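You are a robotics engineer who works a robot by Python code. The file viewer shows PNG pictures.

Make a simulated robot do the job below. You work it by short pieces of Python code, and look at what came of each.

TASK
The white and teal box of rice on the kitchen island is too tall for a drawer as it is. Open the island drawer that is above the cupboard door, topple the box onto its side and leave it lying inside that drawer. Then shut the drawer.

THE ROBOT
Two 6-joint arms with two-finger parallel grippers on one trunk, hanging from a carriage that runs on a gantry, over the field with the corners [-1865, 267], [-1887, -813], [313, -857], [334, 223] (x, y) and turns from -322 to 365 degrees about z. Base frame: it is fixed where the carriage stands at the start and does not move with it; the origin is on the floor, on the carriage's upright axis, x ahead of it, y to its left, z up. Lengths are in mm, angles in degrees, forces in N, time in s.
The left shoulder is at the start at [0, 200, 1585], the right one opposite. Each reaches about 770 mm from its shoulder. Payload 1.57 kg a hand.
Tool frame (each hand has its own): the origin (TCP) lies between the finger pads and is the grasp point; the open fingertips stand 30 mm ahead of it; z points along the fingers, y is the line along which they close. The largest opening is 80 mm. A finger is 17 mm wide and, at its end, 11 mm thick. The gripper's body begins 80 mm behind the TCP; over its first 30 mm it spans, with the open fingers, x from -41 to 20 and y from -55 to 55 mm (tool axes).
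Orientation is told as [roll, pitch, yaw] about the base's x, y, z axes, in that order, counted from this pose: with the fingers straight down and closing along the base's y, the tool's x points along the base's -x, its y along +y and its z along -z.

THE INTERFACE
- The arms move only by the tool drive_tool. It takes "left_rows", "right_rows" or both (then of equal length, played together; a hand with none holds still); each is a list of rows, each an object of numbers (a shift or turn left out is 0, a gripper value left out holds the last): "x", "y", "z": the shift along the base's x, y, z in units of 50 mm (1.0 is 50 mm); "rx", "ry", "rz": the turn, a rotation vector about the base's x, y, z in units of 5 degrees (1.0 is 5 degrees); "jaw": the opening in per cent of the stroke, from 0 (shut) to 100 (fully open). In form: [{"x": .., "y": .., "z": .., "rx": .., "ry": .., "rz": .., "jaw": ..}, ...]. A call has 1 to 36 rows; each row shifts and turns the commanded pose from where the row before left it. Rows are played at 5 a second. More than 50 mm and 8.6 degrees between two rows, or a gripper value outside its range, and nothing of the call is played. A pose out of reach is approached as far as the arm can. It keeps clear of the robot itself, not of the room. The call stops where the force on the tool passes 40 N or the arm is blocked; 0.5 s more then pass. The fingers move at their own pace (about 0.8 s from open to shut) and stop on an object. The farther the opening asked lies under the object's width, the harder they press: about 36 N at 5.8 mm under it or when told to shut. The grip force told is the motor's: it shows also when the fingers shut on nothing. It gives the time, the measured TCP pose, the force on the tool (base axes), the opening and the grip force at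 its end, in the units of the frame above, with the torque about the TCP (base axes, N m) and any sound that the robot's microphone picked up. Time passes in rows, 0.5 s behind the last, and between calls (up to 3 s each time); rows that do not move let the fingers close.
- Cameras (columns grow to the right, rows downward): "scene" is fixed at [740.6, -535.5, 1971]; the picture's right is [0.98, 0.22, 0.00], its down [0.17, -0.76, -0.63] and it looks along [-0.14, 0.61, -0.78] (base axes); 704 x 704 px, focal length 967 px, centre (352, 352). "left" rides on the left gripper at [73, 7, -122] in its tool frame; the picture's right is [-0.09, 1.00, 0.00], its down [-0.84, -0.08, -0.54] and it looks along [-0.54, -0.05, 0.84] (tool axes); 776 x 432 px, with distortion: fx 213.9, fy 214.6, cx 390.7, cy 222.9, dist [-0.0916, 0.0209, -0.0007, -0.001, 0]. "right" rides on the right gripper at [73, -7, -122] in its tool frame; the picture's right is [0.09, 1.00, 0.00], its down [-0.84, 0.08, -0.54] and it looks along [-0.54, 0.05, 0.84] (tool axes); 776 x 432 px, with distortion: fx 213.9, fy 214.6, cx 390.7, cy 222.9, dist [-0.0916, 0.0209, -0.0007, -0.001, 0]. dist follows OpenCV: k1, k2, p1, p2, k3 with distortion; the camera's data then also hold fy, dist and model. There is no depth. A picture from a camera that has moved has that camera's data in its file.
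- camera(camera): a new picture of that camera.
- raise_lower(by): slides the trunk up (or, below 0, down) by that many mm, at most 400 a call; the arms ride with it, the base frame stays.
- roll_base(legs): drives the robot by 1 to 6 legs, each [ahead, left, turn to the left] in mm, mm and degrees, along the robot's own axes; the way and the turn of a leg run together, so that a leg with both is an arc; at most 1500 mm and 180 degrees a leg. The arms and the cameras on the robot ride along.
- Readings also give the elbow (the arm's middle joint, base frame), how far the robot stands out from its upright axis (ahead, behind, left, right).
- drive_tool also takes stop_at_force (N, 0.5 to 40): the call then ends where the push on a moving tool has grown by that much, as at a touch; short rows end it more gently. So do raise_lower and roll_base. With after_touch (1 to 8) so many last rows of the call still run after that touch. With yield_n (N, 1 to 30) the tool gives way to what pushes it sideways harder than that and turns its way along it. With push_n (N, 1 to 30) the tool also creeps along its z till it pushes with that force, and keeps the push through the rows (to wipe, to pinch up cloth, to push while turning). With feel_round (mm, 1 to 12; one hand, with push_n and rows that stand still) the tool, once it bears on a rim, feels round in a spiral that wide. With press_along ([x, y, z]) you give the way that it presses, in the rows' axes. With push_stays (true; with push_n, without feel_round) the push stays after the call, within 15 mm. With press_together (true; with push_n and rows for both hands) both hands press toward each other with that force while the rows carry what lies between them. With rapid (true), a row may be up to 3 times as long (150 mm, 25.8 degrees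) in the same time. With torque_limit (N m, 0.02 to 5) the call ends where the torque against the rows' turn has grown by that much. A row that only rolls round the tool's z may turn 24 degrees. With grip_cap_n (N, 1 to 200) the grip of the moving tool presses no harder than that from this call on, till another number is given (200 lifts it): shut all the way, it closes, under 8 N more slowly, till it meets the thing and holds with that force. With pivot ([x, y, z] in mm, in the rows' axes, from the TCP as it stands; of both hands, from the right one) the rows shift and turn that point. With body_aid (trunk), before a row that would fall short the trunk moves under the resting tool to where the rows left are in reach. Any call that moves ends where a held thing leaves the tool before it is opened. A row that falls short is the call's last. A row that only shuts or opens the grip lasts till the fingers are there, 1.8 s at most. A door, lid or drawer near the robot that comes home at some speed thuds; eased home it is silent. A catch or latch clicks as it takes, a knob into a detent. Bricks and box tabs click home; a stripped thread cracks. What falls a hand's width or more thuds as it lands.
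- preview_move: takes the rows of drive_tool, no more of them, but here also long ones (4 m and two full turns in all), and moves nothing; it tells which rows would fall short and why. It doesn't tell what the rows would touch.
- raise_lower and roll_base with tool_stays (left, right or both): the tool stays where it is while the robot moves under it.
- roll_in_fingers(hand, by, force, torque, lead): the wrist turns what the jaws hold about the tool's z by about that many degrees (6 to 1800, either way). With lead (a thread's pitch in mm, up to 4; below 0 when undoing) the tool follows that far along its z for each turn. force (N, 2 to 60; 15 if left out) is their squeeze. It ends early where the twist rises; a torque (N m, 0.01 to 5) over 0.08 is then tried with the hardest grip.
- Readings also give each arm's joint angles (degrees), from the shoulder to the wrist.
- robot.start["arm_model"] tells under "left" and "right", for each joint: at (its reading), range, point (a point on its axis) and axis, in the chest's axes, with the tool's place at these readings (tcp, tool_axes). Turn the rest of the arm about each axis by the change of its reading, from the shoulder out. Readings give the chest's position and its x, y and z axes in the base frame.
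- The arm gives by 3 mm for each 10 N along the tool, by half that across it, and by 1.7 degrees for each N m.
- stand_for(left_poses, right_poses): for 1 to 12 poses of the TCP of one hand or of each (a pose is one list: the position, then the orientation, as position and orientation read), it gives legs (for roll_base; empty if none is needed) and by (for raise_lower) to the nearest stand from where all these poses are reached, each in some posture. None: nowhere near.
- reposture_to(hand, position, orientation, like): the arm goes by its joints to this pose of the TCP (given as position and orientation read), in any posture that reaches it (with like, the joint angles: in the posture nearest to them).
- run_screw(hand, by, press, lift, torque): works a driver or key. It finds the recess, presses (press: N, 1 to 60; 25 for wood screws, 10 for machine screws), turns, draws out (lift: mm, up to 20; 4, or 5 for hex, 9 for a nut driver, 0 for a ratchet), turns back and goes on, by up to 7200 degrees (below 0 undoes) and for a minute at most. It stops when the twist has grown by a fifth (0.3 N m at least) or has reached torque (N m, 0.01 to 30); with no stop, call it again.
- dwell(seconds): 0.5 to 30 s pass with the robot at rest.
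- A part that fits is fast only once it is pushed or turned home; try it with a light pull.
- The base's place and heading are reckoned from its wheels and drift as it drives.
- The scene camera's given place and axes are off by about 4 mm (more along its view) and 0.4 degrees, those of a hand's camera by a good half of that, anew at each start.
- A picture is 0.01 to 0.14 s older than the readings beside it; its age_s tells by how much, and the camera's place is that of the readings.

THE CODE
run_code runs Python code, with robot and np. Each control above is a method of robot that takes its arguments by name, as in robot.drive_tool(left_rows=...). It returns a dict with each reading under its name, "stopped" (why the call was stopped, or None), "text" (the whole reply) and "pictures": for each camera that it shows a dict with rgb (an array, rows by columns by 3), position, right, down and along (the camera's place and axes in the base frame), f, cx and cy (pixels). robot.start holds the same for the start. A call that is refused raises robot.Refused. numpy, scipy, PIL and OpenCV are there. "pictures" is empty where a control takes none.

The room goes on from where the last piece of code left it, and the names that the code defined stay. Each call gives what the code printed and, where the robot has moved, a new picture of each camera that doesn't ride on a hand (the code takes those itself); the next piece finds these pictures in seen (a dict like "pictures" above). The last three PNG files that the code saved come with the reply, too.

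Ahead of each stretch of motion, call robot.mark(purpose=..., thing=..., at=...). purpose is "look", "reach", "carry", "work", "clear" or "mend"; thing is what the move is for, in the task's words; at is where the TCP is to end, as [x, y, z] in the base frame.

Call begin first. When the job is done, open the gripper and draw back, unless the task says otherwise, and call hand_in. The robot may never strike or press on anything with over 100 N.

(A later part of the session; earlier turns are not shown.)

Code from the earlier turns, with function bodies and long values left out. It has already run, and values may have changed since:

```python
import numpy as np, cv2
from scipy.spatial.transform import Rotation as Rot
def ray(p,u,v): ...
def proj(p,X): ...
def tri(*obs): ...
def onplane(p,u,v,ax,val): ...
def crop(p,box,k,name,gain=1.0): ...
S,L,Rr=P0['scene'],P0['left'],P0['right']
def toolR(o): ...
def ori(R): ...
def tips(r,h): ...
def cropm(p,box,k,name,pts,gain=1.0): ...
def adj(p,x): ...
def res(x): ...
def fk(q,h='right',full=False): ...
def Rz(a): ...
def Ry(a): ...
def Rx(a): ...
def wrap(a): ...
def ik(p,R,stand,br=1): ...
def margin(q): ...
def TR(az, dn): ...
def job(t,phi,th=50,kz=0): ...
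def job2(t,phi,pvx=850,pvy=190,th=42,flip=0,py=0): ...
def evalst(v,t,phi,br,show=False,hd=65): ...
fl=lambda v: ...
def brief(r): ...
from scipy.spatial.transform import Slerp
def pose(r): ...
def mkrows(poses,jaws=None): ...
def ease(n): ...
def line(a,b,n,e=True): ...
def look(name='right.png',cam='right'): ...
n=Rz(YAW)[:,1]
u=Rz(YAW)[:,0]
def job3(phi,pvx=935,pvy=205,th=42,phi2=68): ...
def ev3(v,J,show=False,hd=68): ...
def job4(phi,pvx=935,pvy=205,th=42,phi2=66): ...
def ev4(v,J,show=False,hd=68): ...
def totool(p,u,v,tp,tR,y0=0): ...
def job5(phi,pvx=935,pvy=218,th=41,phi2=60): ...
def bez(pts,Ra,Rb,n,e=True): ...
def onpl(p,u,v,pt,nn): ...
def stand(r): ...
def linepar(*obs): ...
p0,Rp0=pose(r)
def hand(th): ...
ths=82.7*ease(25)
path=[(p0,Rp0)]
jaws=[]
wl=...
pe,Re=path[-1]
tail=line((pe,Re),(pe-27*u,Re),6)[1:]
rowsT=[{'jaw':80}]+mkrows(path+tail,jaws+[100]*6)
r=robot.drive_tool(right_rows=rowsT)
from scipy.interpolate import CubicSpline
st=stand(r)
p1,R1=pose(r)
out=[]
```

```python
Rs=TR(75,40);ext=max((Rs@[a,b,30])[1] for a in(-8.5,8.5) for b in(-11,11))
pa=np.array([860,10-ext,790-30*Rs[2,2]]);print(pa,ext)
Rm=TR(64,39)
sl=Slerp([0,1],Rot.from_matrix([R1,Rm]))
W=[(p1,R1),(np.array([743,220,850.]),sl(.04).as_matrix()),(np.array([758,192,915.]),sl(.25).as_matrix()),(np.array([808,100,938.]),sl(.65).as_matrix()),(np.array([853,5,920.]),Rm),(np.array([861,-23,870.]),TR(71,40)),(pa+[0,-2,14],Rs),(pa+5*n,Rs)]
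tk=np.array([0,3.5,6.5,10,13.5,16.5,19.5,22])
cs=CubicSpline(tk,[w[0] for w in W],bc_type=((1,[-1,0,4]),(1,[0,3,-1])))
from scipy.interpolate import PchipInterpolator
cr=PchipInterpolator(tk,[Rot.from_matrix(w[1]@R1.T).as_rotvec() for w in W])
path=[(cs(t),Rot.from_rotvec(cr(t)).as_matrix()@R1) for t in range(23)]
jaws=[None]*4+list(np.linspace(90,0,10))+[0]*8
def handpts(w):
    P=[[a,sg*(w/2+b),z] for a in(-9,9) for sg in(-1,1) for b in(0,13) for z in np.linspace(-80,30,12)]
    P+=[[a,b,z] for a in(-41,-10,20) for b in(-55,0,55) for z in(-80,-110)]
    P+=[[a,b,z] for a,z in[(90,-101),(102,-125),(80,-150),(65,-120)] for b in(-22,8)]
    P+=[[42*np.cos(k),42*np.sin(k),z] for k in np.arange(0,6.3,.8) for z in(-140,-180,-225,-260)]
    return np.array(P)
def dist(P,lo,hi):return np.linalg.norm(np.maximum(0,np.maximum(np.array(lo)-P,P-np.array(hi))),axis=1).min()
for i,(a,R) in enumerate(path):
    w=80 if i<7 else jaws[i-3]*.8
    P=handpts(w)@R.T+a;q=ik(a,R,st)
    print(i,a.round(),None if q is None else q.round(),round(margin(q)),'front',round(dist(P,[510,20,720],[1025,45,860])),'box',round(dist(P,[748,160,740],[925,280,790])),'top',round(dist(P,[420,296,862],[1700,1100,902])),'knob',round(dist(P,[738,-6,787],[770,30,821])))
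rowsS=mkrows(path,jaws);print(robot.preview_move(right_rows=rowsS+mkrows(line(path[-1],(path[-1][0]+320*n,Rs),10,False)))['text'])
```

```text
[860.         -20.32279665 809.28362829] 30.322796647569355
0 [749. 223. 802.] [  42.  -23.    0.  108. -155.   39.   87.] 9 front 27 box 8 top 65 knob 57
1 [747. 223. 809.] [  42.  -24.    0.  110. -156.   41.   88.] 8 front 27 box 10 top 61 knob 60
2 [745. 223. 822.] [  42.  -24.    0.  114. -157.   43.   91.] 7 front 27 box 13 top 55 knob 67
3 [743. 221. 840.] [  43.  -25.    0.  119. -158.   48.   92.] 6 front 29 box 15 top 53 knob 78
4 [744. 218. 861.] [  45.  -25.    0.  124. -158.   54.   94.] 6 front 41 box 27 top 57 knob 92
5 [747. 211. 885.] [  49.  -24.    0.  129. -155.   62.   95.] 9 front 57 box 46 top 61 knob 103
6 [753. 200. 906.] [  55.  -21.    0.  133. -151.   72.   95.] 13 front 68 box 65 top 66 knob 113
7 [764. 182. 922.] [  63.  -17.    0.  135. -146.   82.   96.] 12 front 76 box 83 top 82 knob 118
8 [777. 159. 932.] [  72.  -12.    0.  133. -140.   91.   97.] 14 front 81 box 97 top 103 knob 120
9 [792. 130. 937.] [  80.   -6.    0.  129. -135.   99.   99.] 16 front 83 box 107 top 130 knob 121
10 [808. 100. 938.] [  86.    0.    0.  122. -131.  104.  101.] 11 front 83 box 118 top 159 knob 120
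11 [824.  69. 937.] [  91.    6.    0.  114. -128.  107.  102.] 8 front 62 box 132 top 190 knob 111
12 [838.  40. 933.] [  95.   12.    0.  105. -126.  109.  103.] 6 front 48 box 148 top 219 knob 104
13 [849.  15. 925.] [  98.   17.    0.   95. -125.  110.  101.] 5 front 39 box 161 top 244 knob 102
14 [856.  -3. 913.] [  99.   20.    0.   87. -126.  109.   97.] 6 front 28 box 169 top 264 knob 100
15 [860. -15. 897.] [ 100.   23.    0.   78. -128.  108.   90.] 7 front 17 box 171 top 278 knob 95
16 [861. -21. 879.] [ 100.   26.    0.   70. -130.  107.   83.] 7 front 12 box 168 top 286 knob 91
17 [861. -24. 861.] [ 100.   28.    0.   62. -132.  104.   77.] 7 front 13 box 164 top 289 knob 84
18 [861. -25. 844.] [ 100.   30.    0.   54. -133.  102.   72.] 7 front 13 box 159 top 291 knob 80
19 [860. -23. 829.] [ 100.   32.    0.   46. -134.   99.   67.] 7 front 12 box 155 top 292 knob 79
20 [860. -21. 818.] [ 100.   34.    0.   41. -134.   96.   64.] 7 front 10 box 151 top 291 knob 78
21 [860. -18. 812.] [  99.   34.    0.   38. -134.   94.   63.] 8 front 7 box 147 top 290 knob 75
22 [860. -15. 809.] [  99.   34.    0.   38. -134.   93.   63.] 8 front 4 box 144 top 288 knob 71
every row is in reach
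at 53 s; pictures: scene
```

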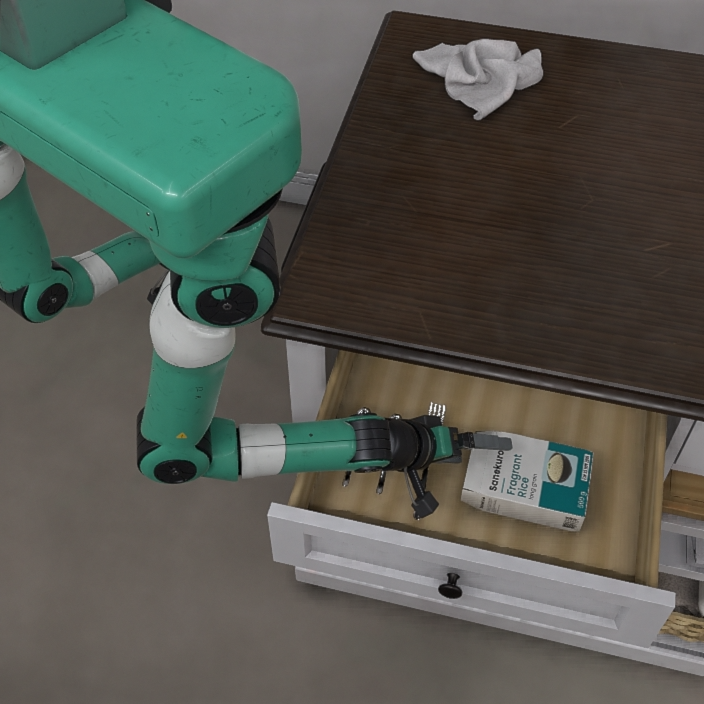

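```python
W[4]=(W[4][0]+[0,-4,0],W[4][1]);W[5]=(W[5][0]+[0,-5,0],W[5][1])
cs=CubicSpline(tk,[w[0] for w in W],bc_type=((1,[-1,0,4]),(1,[0,3,-1])))
path=[(cs(t),Rot.from_rotvec(cr(t)).as_matrix()@R1) for t in range(23)]
rowsS=mkrows(path,jaws);t=robot.preview_move(right_rows=rowsS)['text'];print(t,min(margin(ik(a,R,st)) for a,R in path))
assert t.startswith('every row')
robot.mark(purpose='reach',thing='front of the island drawer',at=fl(path[-1][0]))
r=robot.drive_tool(right_rows=rowsS);print(r['text'])
P12=look()
```

```text
every row is in reach 5.017074494769048
clock: 57.8
left_position: [272.9, 525.9, 705.8]
left_orientation: [-0.1, -28.5, 63.1]
left_contact_force: [-0.2, -0.1, 0.6]
left_wrist_torque: [0.0, 0.0, 0.01]
left_width: 80.4
left_grasp_force: 0.1
left_joint angles: [0.0, -8.0, 0.0, 85.5, 0.0, -48.9, -0.1]
left_elbow: [124.3, 228.2, 987.0]
right_position: [858.7, -18.4, 809.7]
right_orientation: [-0.1, -50.1, 75.0]
right_contact_force: [0.0, -0.2, -0.1]
right_wrist_torque: [0.0, 0.0, -0.01]
right_width: 0.0
right_grasp_force: 27.9
right_joint angles: [99.3, 34.5, 0.0, 36.6, -134.3, 93.3, 61.9]
right_elbow: [644.7, -60.4, 1062.3]
right joints allow a turn about the tool's z of: [110.0, -230.0]
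trunk travel left (down, up): [-291.0, 345.0]
robot x, y, heading: [307.8, 150.2, 63.0]
stands out: [343.0, 119.0, 263.0, 654.0]
chest position: [305.8, 149.4, 1291.4]
chest axes: [[0.4535, 0.8912, 0.0], [-0.8912, 0.4535, 0.0], [0.0, 0.0, 1.0]]
at 58 s; pictures: scene, right.png
```

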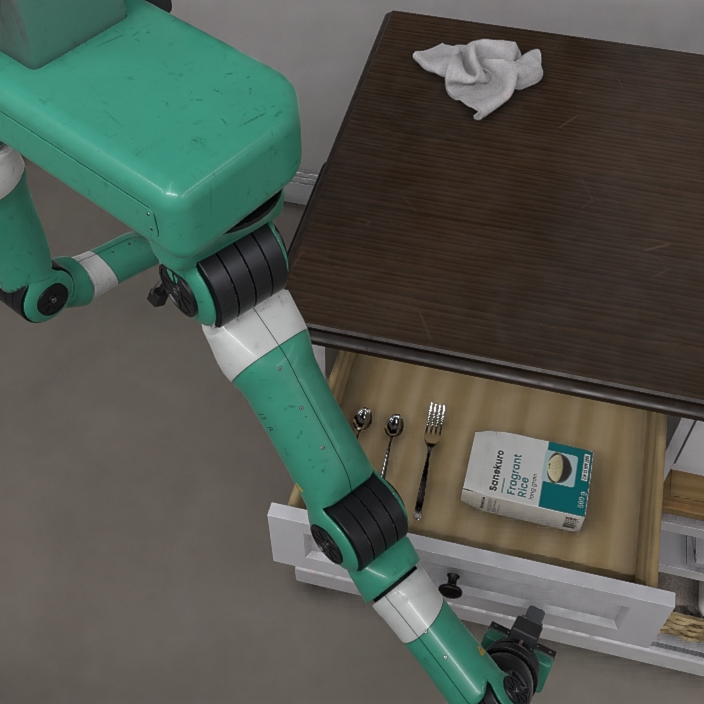

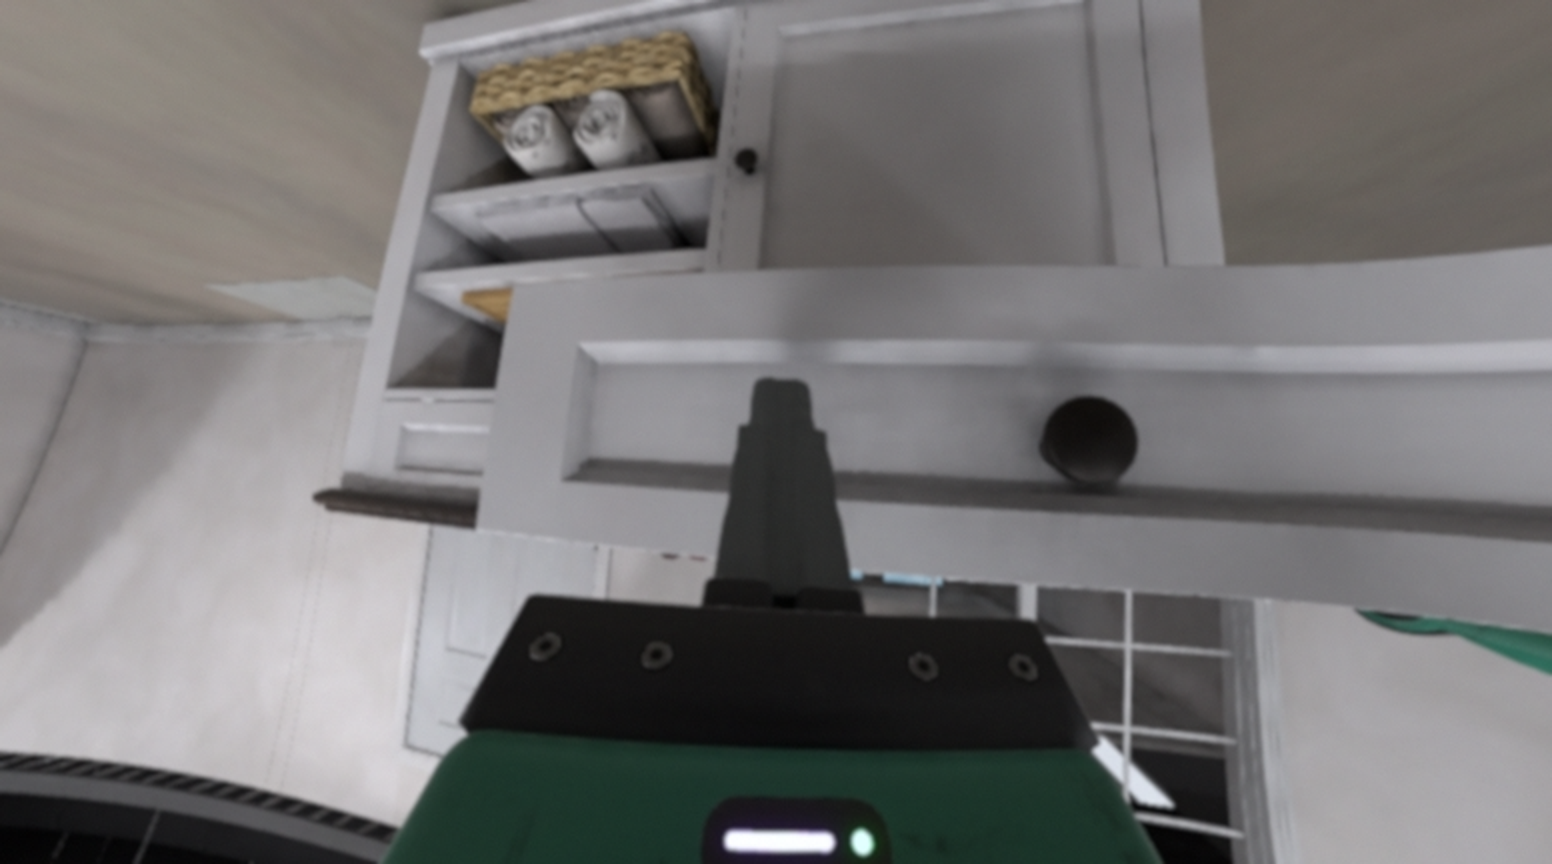

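```python
p,R=pose(r);ps0=p.copy()
robot.mark(purpose='work',thing='island drawer above the cupboard door (push shut)',at=fl(p+320*n))
r=robot.drive_tool(right_rows=mkrows(line((p,R),(p+290*n,R),27)));brief(r)
if r['stopped'] is None:
    p,R=pose(r)
    r=robot.drive_tool(right_rows=mkrows(line((p,R),(p+48*n,R),16,False)),stop_at_force=9);print(r['text'])
print((pose(r)[0]-ps0)@n)
P13=look()
```

```text
stopped: None t 63.6
  right_position [865.6, 273.0, 808.3]
  right_orientation [-0.4, -49.8, 75.1]
  right_contact_force [2.1, -3.6, -2.8]
  right_wrist_torque [-0.09, -0.08, -0.07]
  right_width 0.0
  right_grasp_force 28.1
  right_joint angles [54.8, 14.6, 0.0, 70.5, -131.3, 69.0, 101.5]
  right_elbow [591.7, 72.6, 1008.6]
  robot x, y, heading [307.8, 150.2, 63.0]
  chest position [306.1, 148.9, 1291.4]
clock: 66.1
left_position: [273.3, 524.0, 705.0]
left_orientation: [-0.1, -28.5, 63.1]
left_contact_force: [0.2, -0.5, -0.1]
left_wrist_torque: [-0.01, 0.01, 0.01]
left_width: 80.4
left_grasp_force: 0.2
left_joint angles: [0.1, -8.0, 0.0, 85.5, 0.0, -48.9, -0.1]
left_elbow: [124.3, 228.2, 987.0]
right_position: [865.5, 290.7, 809.1]
right_orientation: [-0.3, -49.7, 75.1]
right_contact_force: [-0.1, -8.0, 1.0]
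right_wrist_torque: [-0.05, -0.02, 0.06]
right_width: 0.0
right_grasp_force: 28.1
right_joint angles: [51.6, 15.5, 0.0, 69.2, -131.8, 66.5, 103.5]
right_elbow: [594.5, 81.5, 1007.6]
right joints allow a turn about the tool's z of: [70.0, -270.0]
trunk travel left (down, up): [-291.0, 345.0]
robot x, y, heading: [307.8, 150.2, 63.0]
stands out: [409.0, 94.0, 262.0, 520.0]
chest position: [306.2, 148.6, 1291.6]
chest axes: [[0.4534, 0.8913, -0.0011], [-0.8913, 0.4534, -0.0005], [0.0, 0.0013, 1.0]]
heard: thud
stopped in row 10 (right hand): the force on the tool changed by as much as was asked; the commanded pose now lies on the row's line, as far along as the tool got
309.17461771728154
at 66 s; pictures: scene, right.png
```

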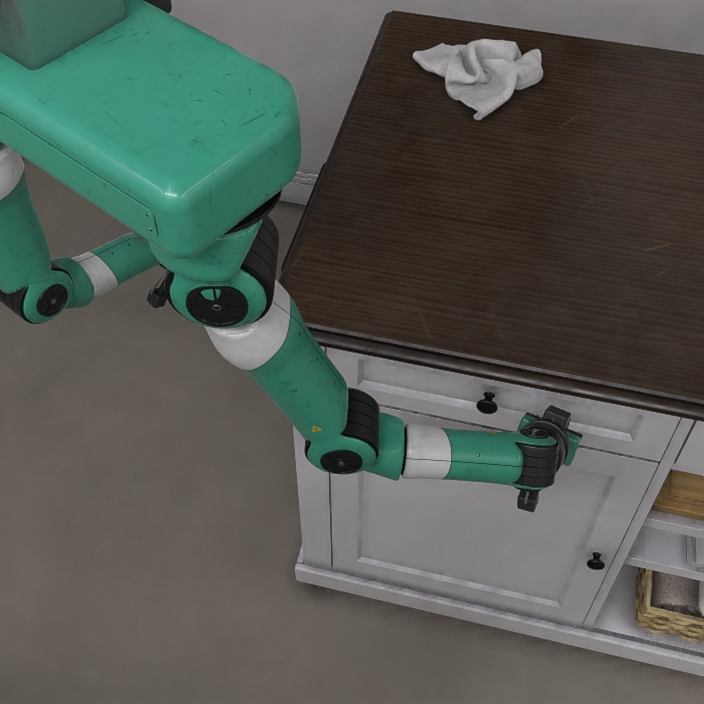

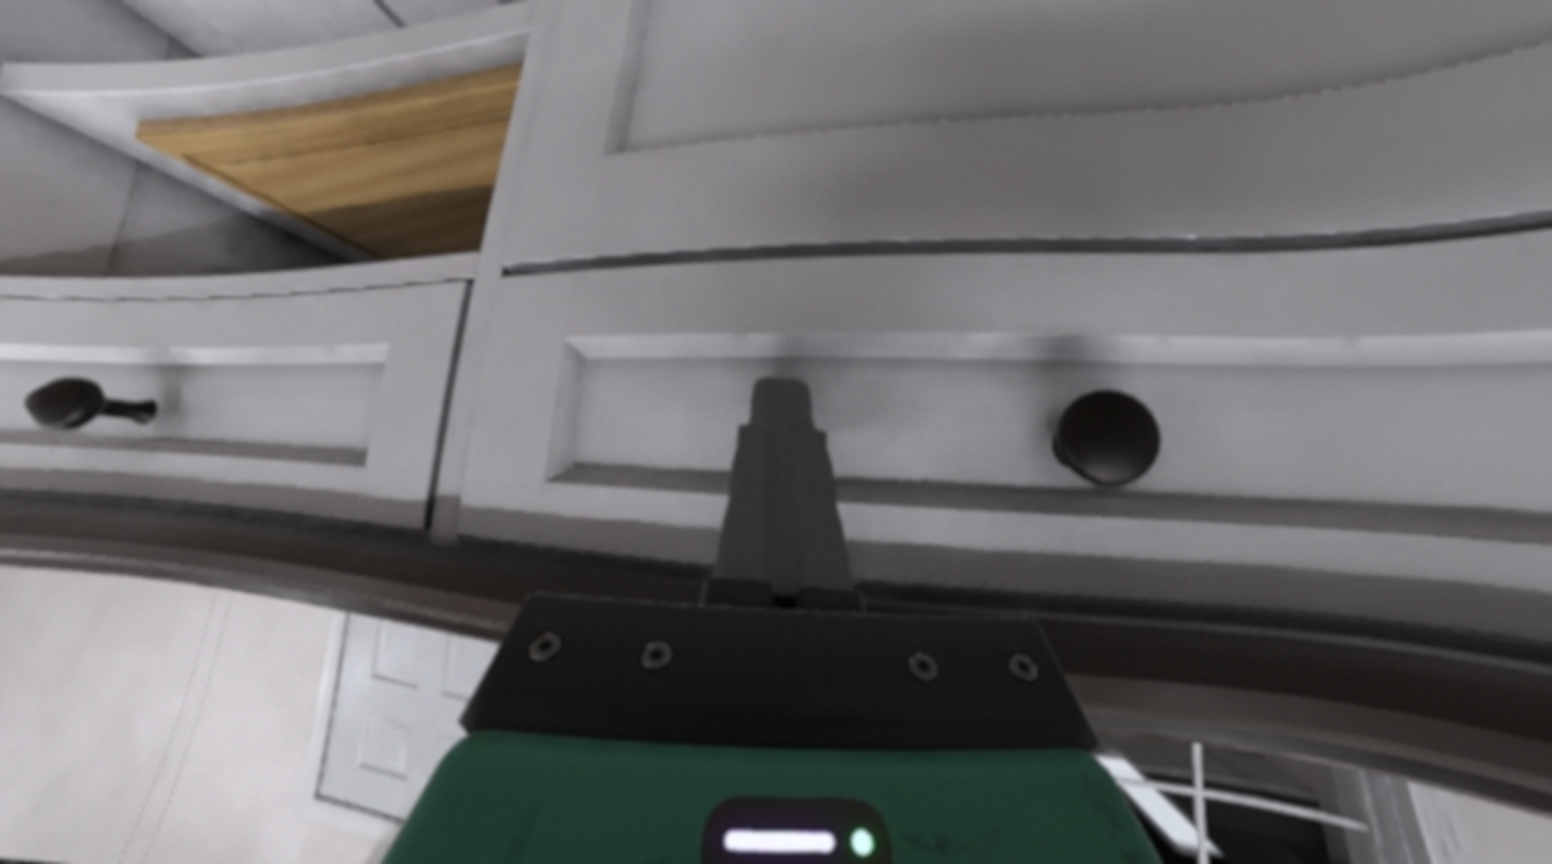

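```python
p,R=pose(r);tgt=p-130*n+[0,0,70]
robot.mark(purpose='clear',thing='island drawer',at=fl(tgt))
rows=mkrows(bez([p,p-60*n+[0,0,10],tgt],R,R,8),[None,20,40,60,80,100,100,100])
print(robot.preview_move(right_rows=rows)['text'])
r=robot.drive_tool(right_rows=rows);print(r['text'])
E=robot.camera(camera='scene')['pictures']['scene']
def cen(im,box):
    g=im[box[1]:box[3],box[0]:box[2]].astype(float).mean(2);w=np.clip(70-g,0,None);yy,xx=np.indices(g.shape);return round((w*xx).sum()/w.sum()+box[0],2),round((w*yy).sum()/w.sum()+box[1],2)
for b in[(470,388,505,422),(580,545,612,578)]:print(cen(S['rgb'],b),cen(E['rgb'],b))
P14=look()
```

```text
every row is in reach
clock: 68.4
left_position: [273.7, 526.5, 707.1]
left_orientation: [-0.1, -28.5, 63.1]
left_contact_force: [0.1, -0.5, 0.1]
left_wrist_torque: [-0.01, 0.03, -0.02]
left_width: 80.4
left_grasp_force: 0.0
left_joint angles: [0.1, -8.0, 0.0, 85.5, 0.0, -48.9, -0.1]
left_elbow: [124.3, 228.2, 987.0]
right_position: [864.7, 164.3, 880.3]
right_orientation: [0.0, -50.1, 74.8]
right_contact_force: [0.0, 0.4, 0.0]
right_wrist_torque: [-0.02, 0.01, 0.01]
right_width: 80.0
right_grasp_force: 0.1
right_joint angles: [73.4, 13.6, 0.0, 89.1, -129.9, 94.5, 102.8]
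right_elbow: [585.0, 38.0, 1006.2]
right joints allow a turn about the tool's z of: [70.0, -270.0]
trunk travel left (down, up): [-291.0, 345.0]
robot x, y, heading: [307.8, 150.2, 63.0]
stands out: [343.0, 94.0, 263.0, 575.0]
chest position: [305.9, 149.7, 1291.6]
chest axes: [[0.4535, 0.8912, 0.0], [-0.8912, 0.4535, 0.0], [0.0, 0.0, 1.0]]
(np.float64(486.91), np.float64(403.97)) (np.float64(486.9), np.float64(403.93))
(np.float64(595.36), np.float64(562.15)) (np.float64(595.36), np.float64(562.1))
at 68 s; pictures: scene, right.png
```

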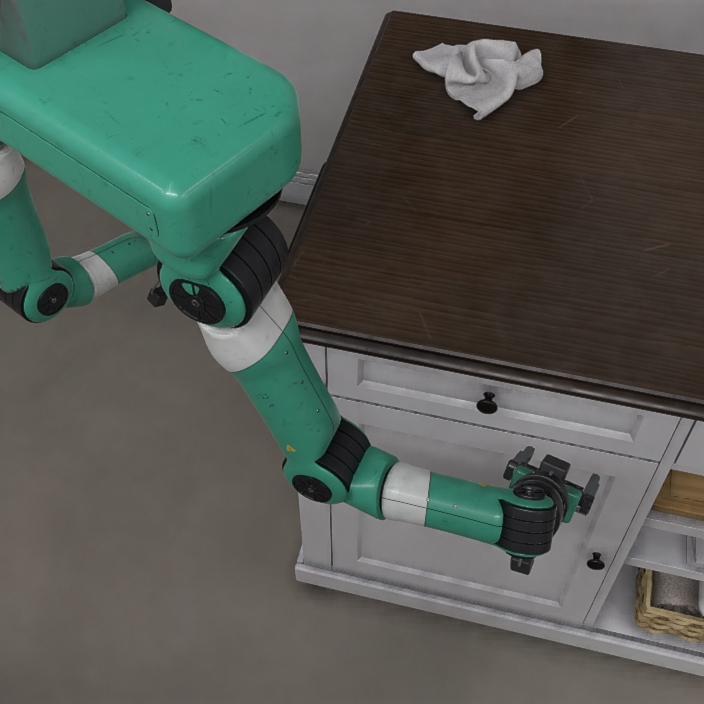

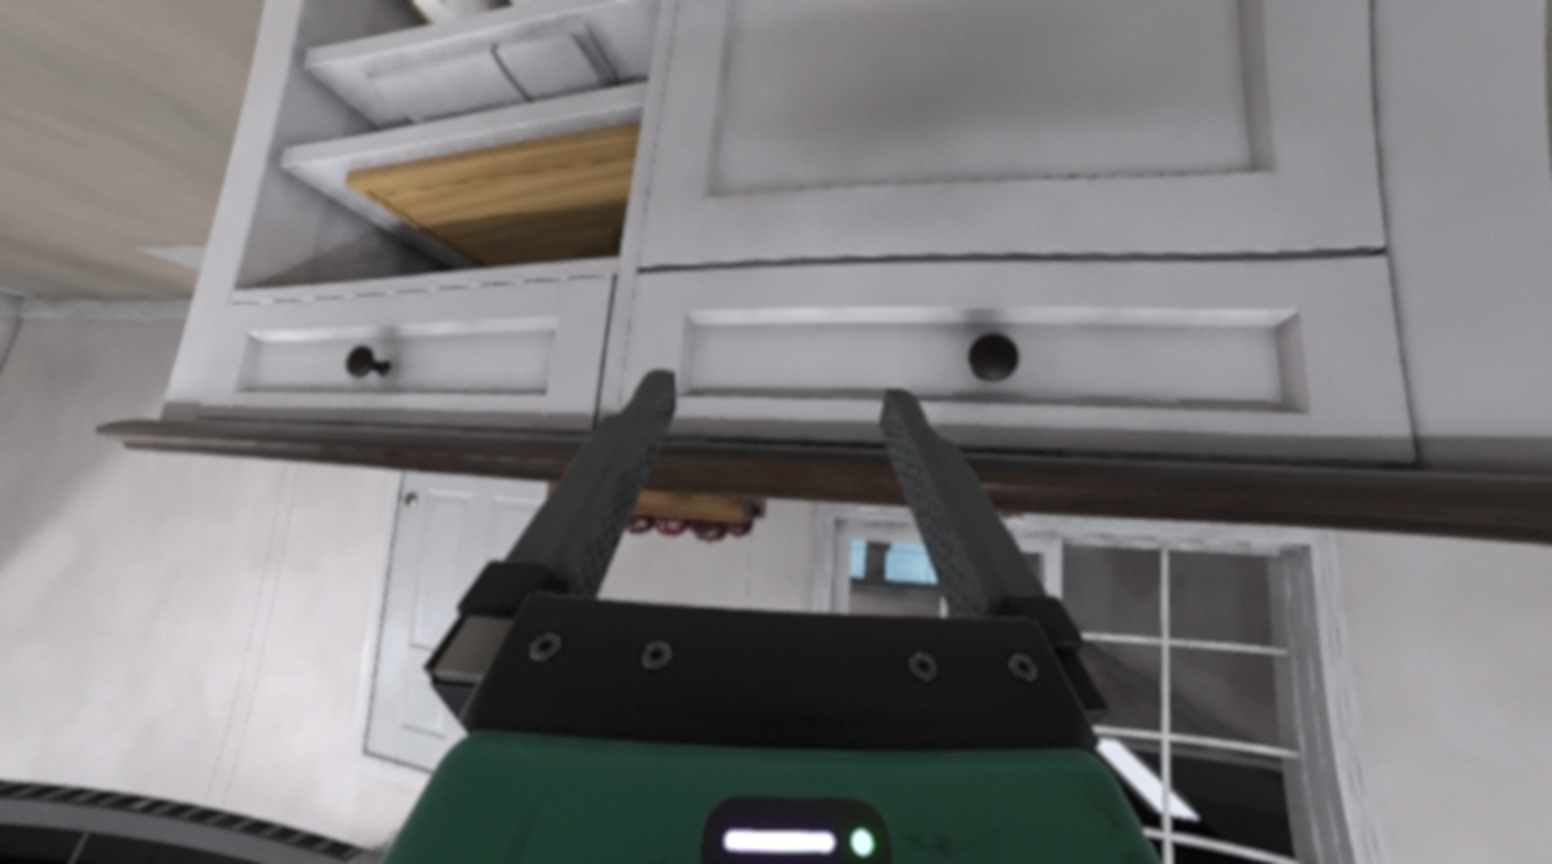

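Request:
hand_in()

```text
Handed in.
```

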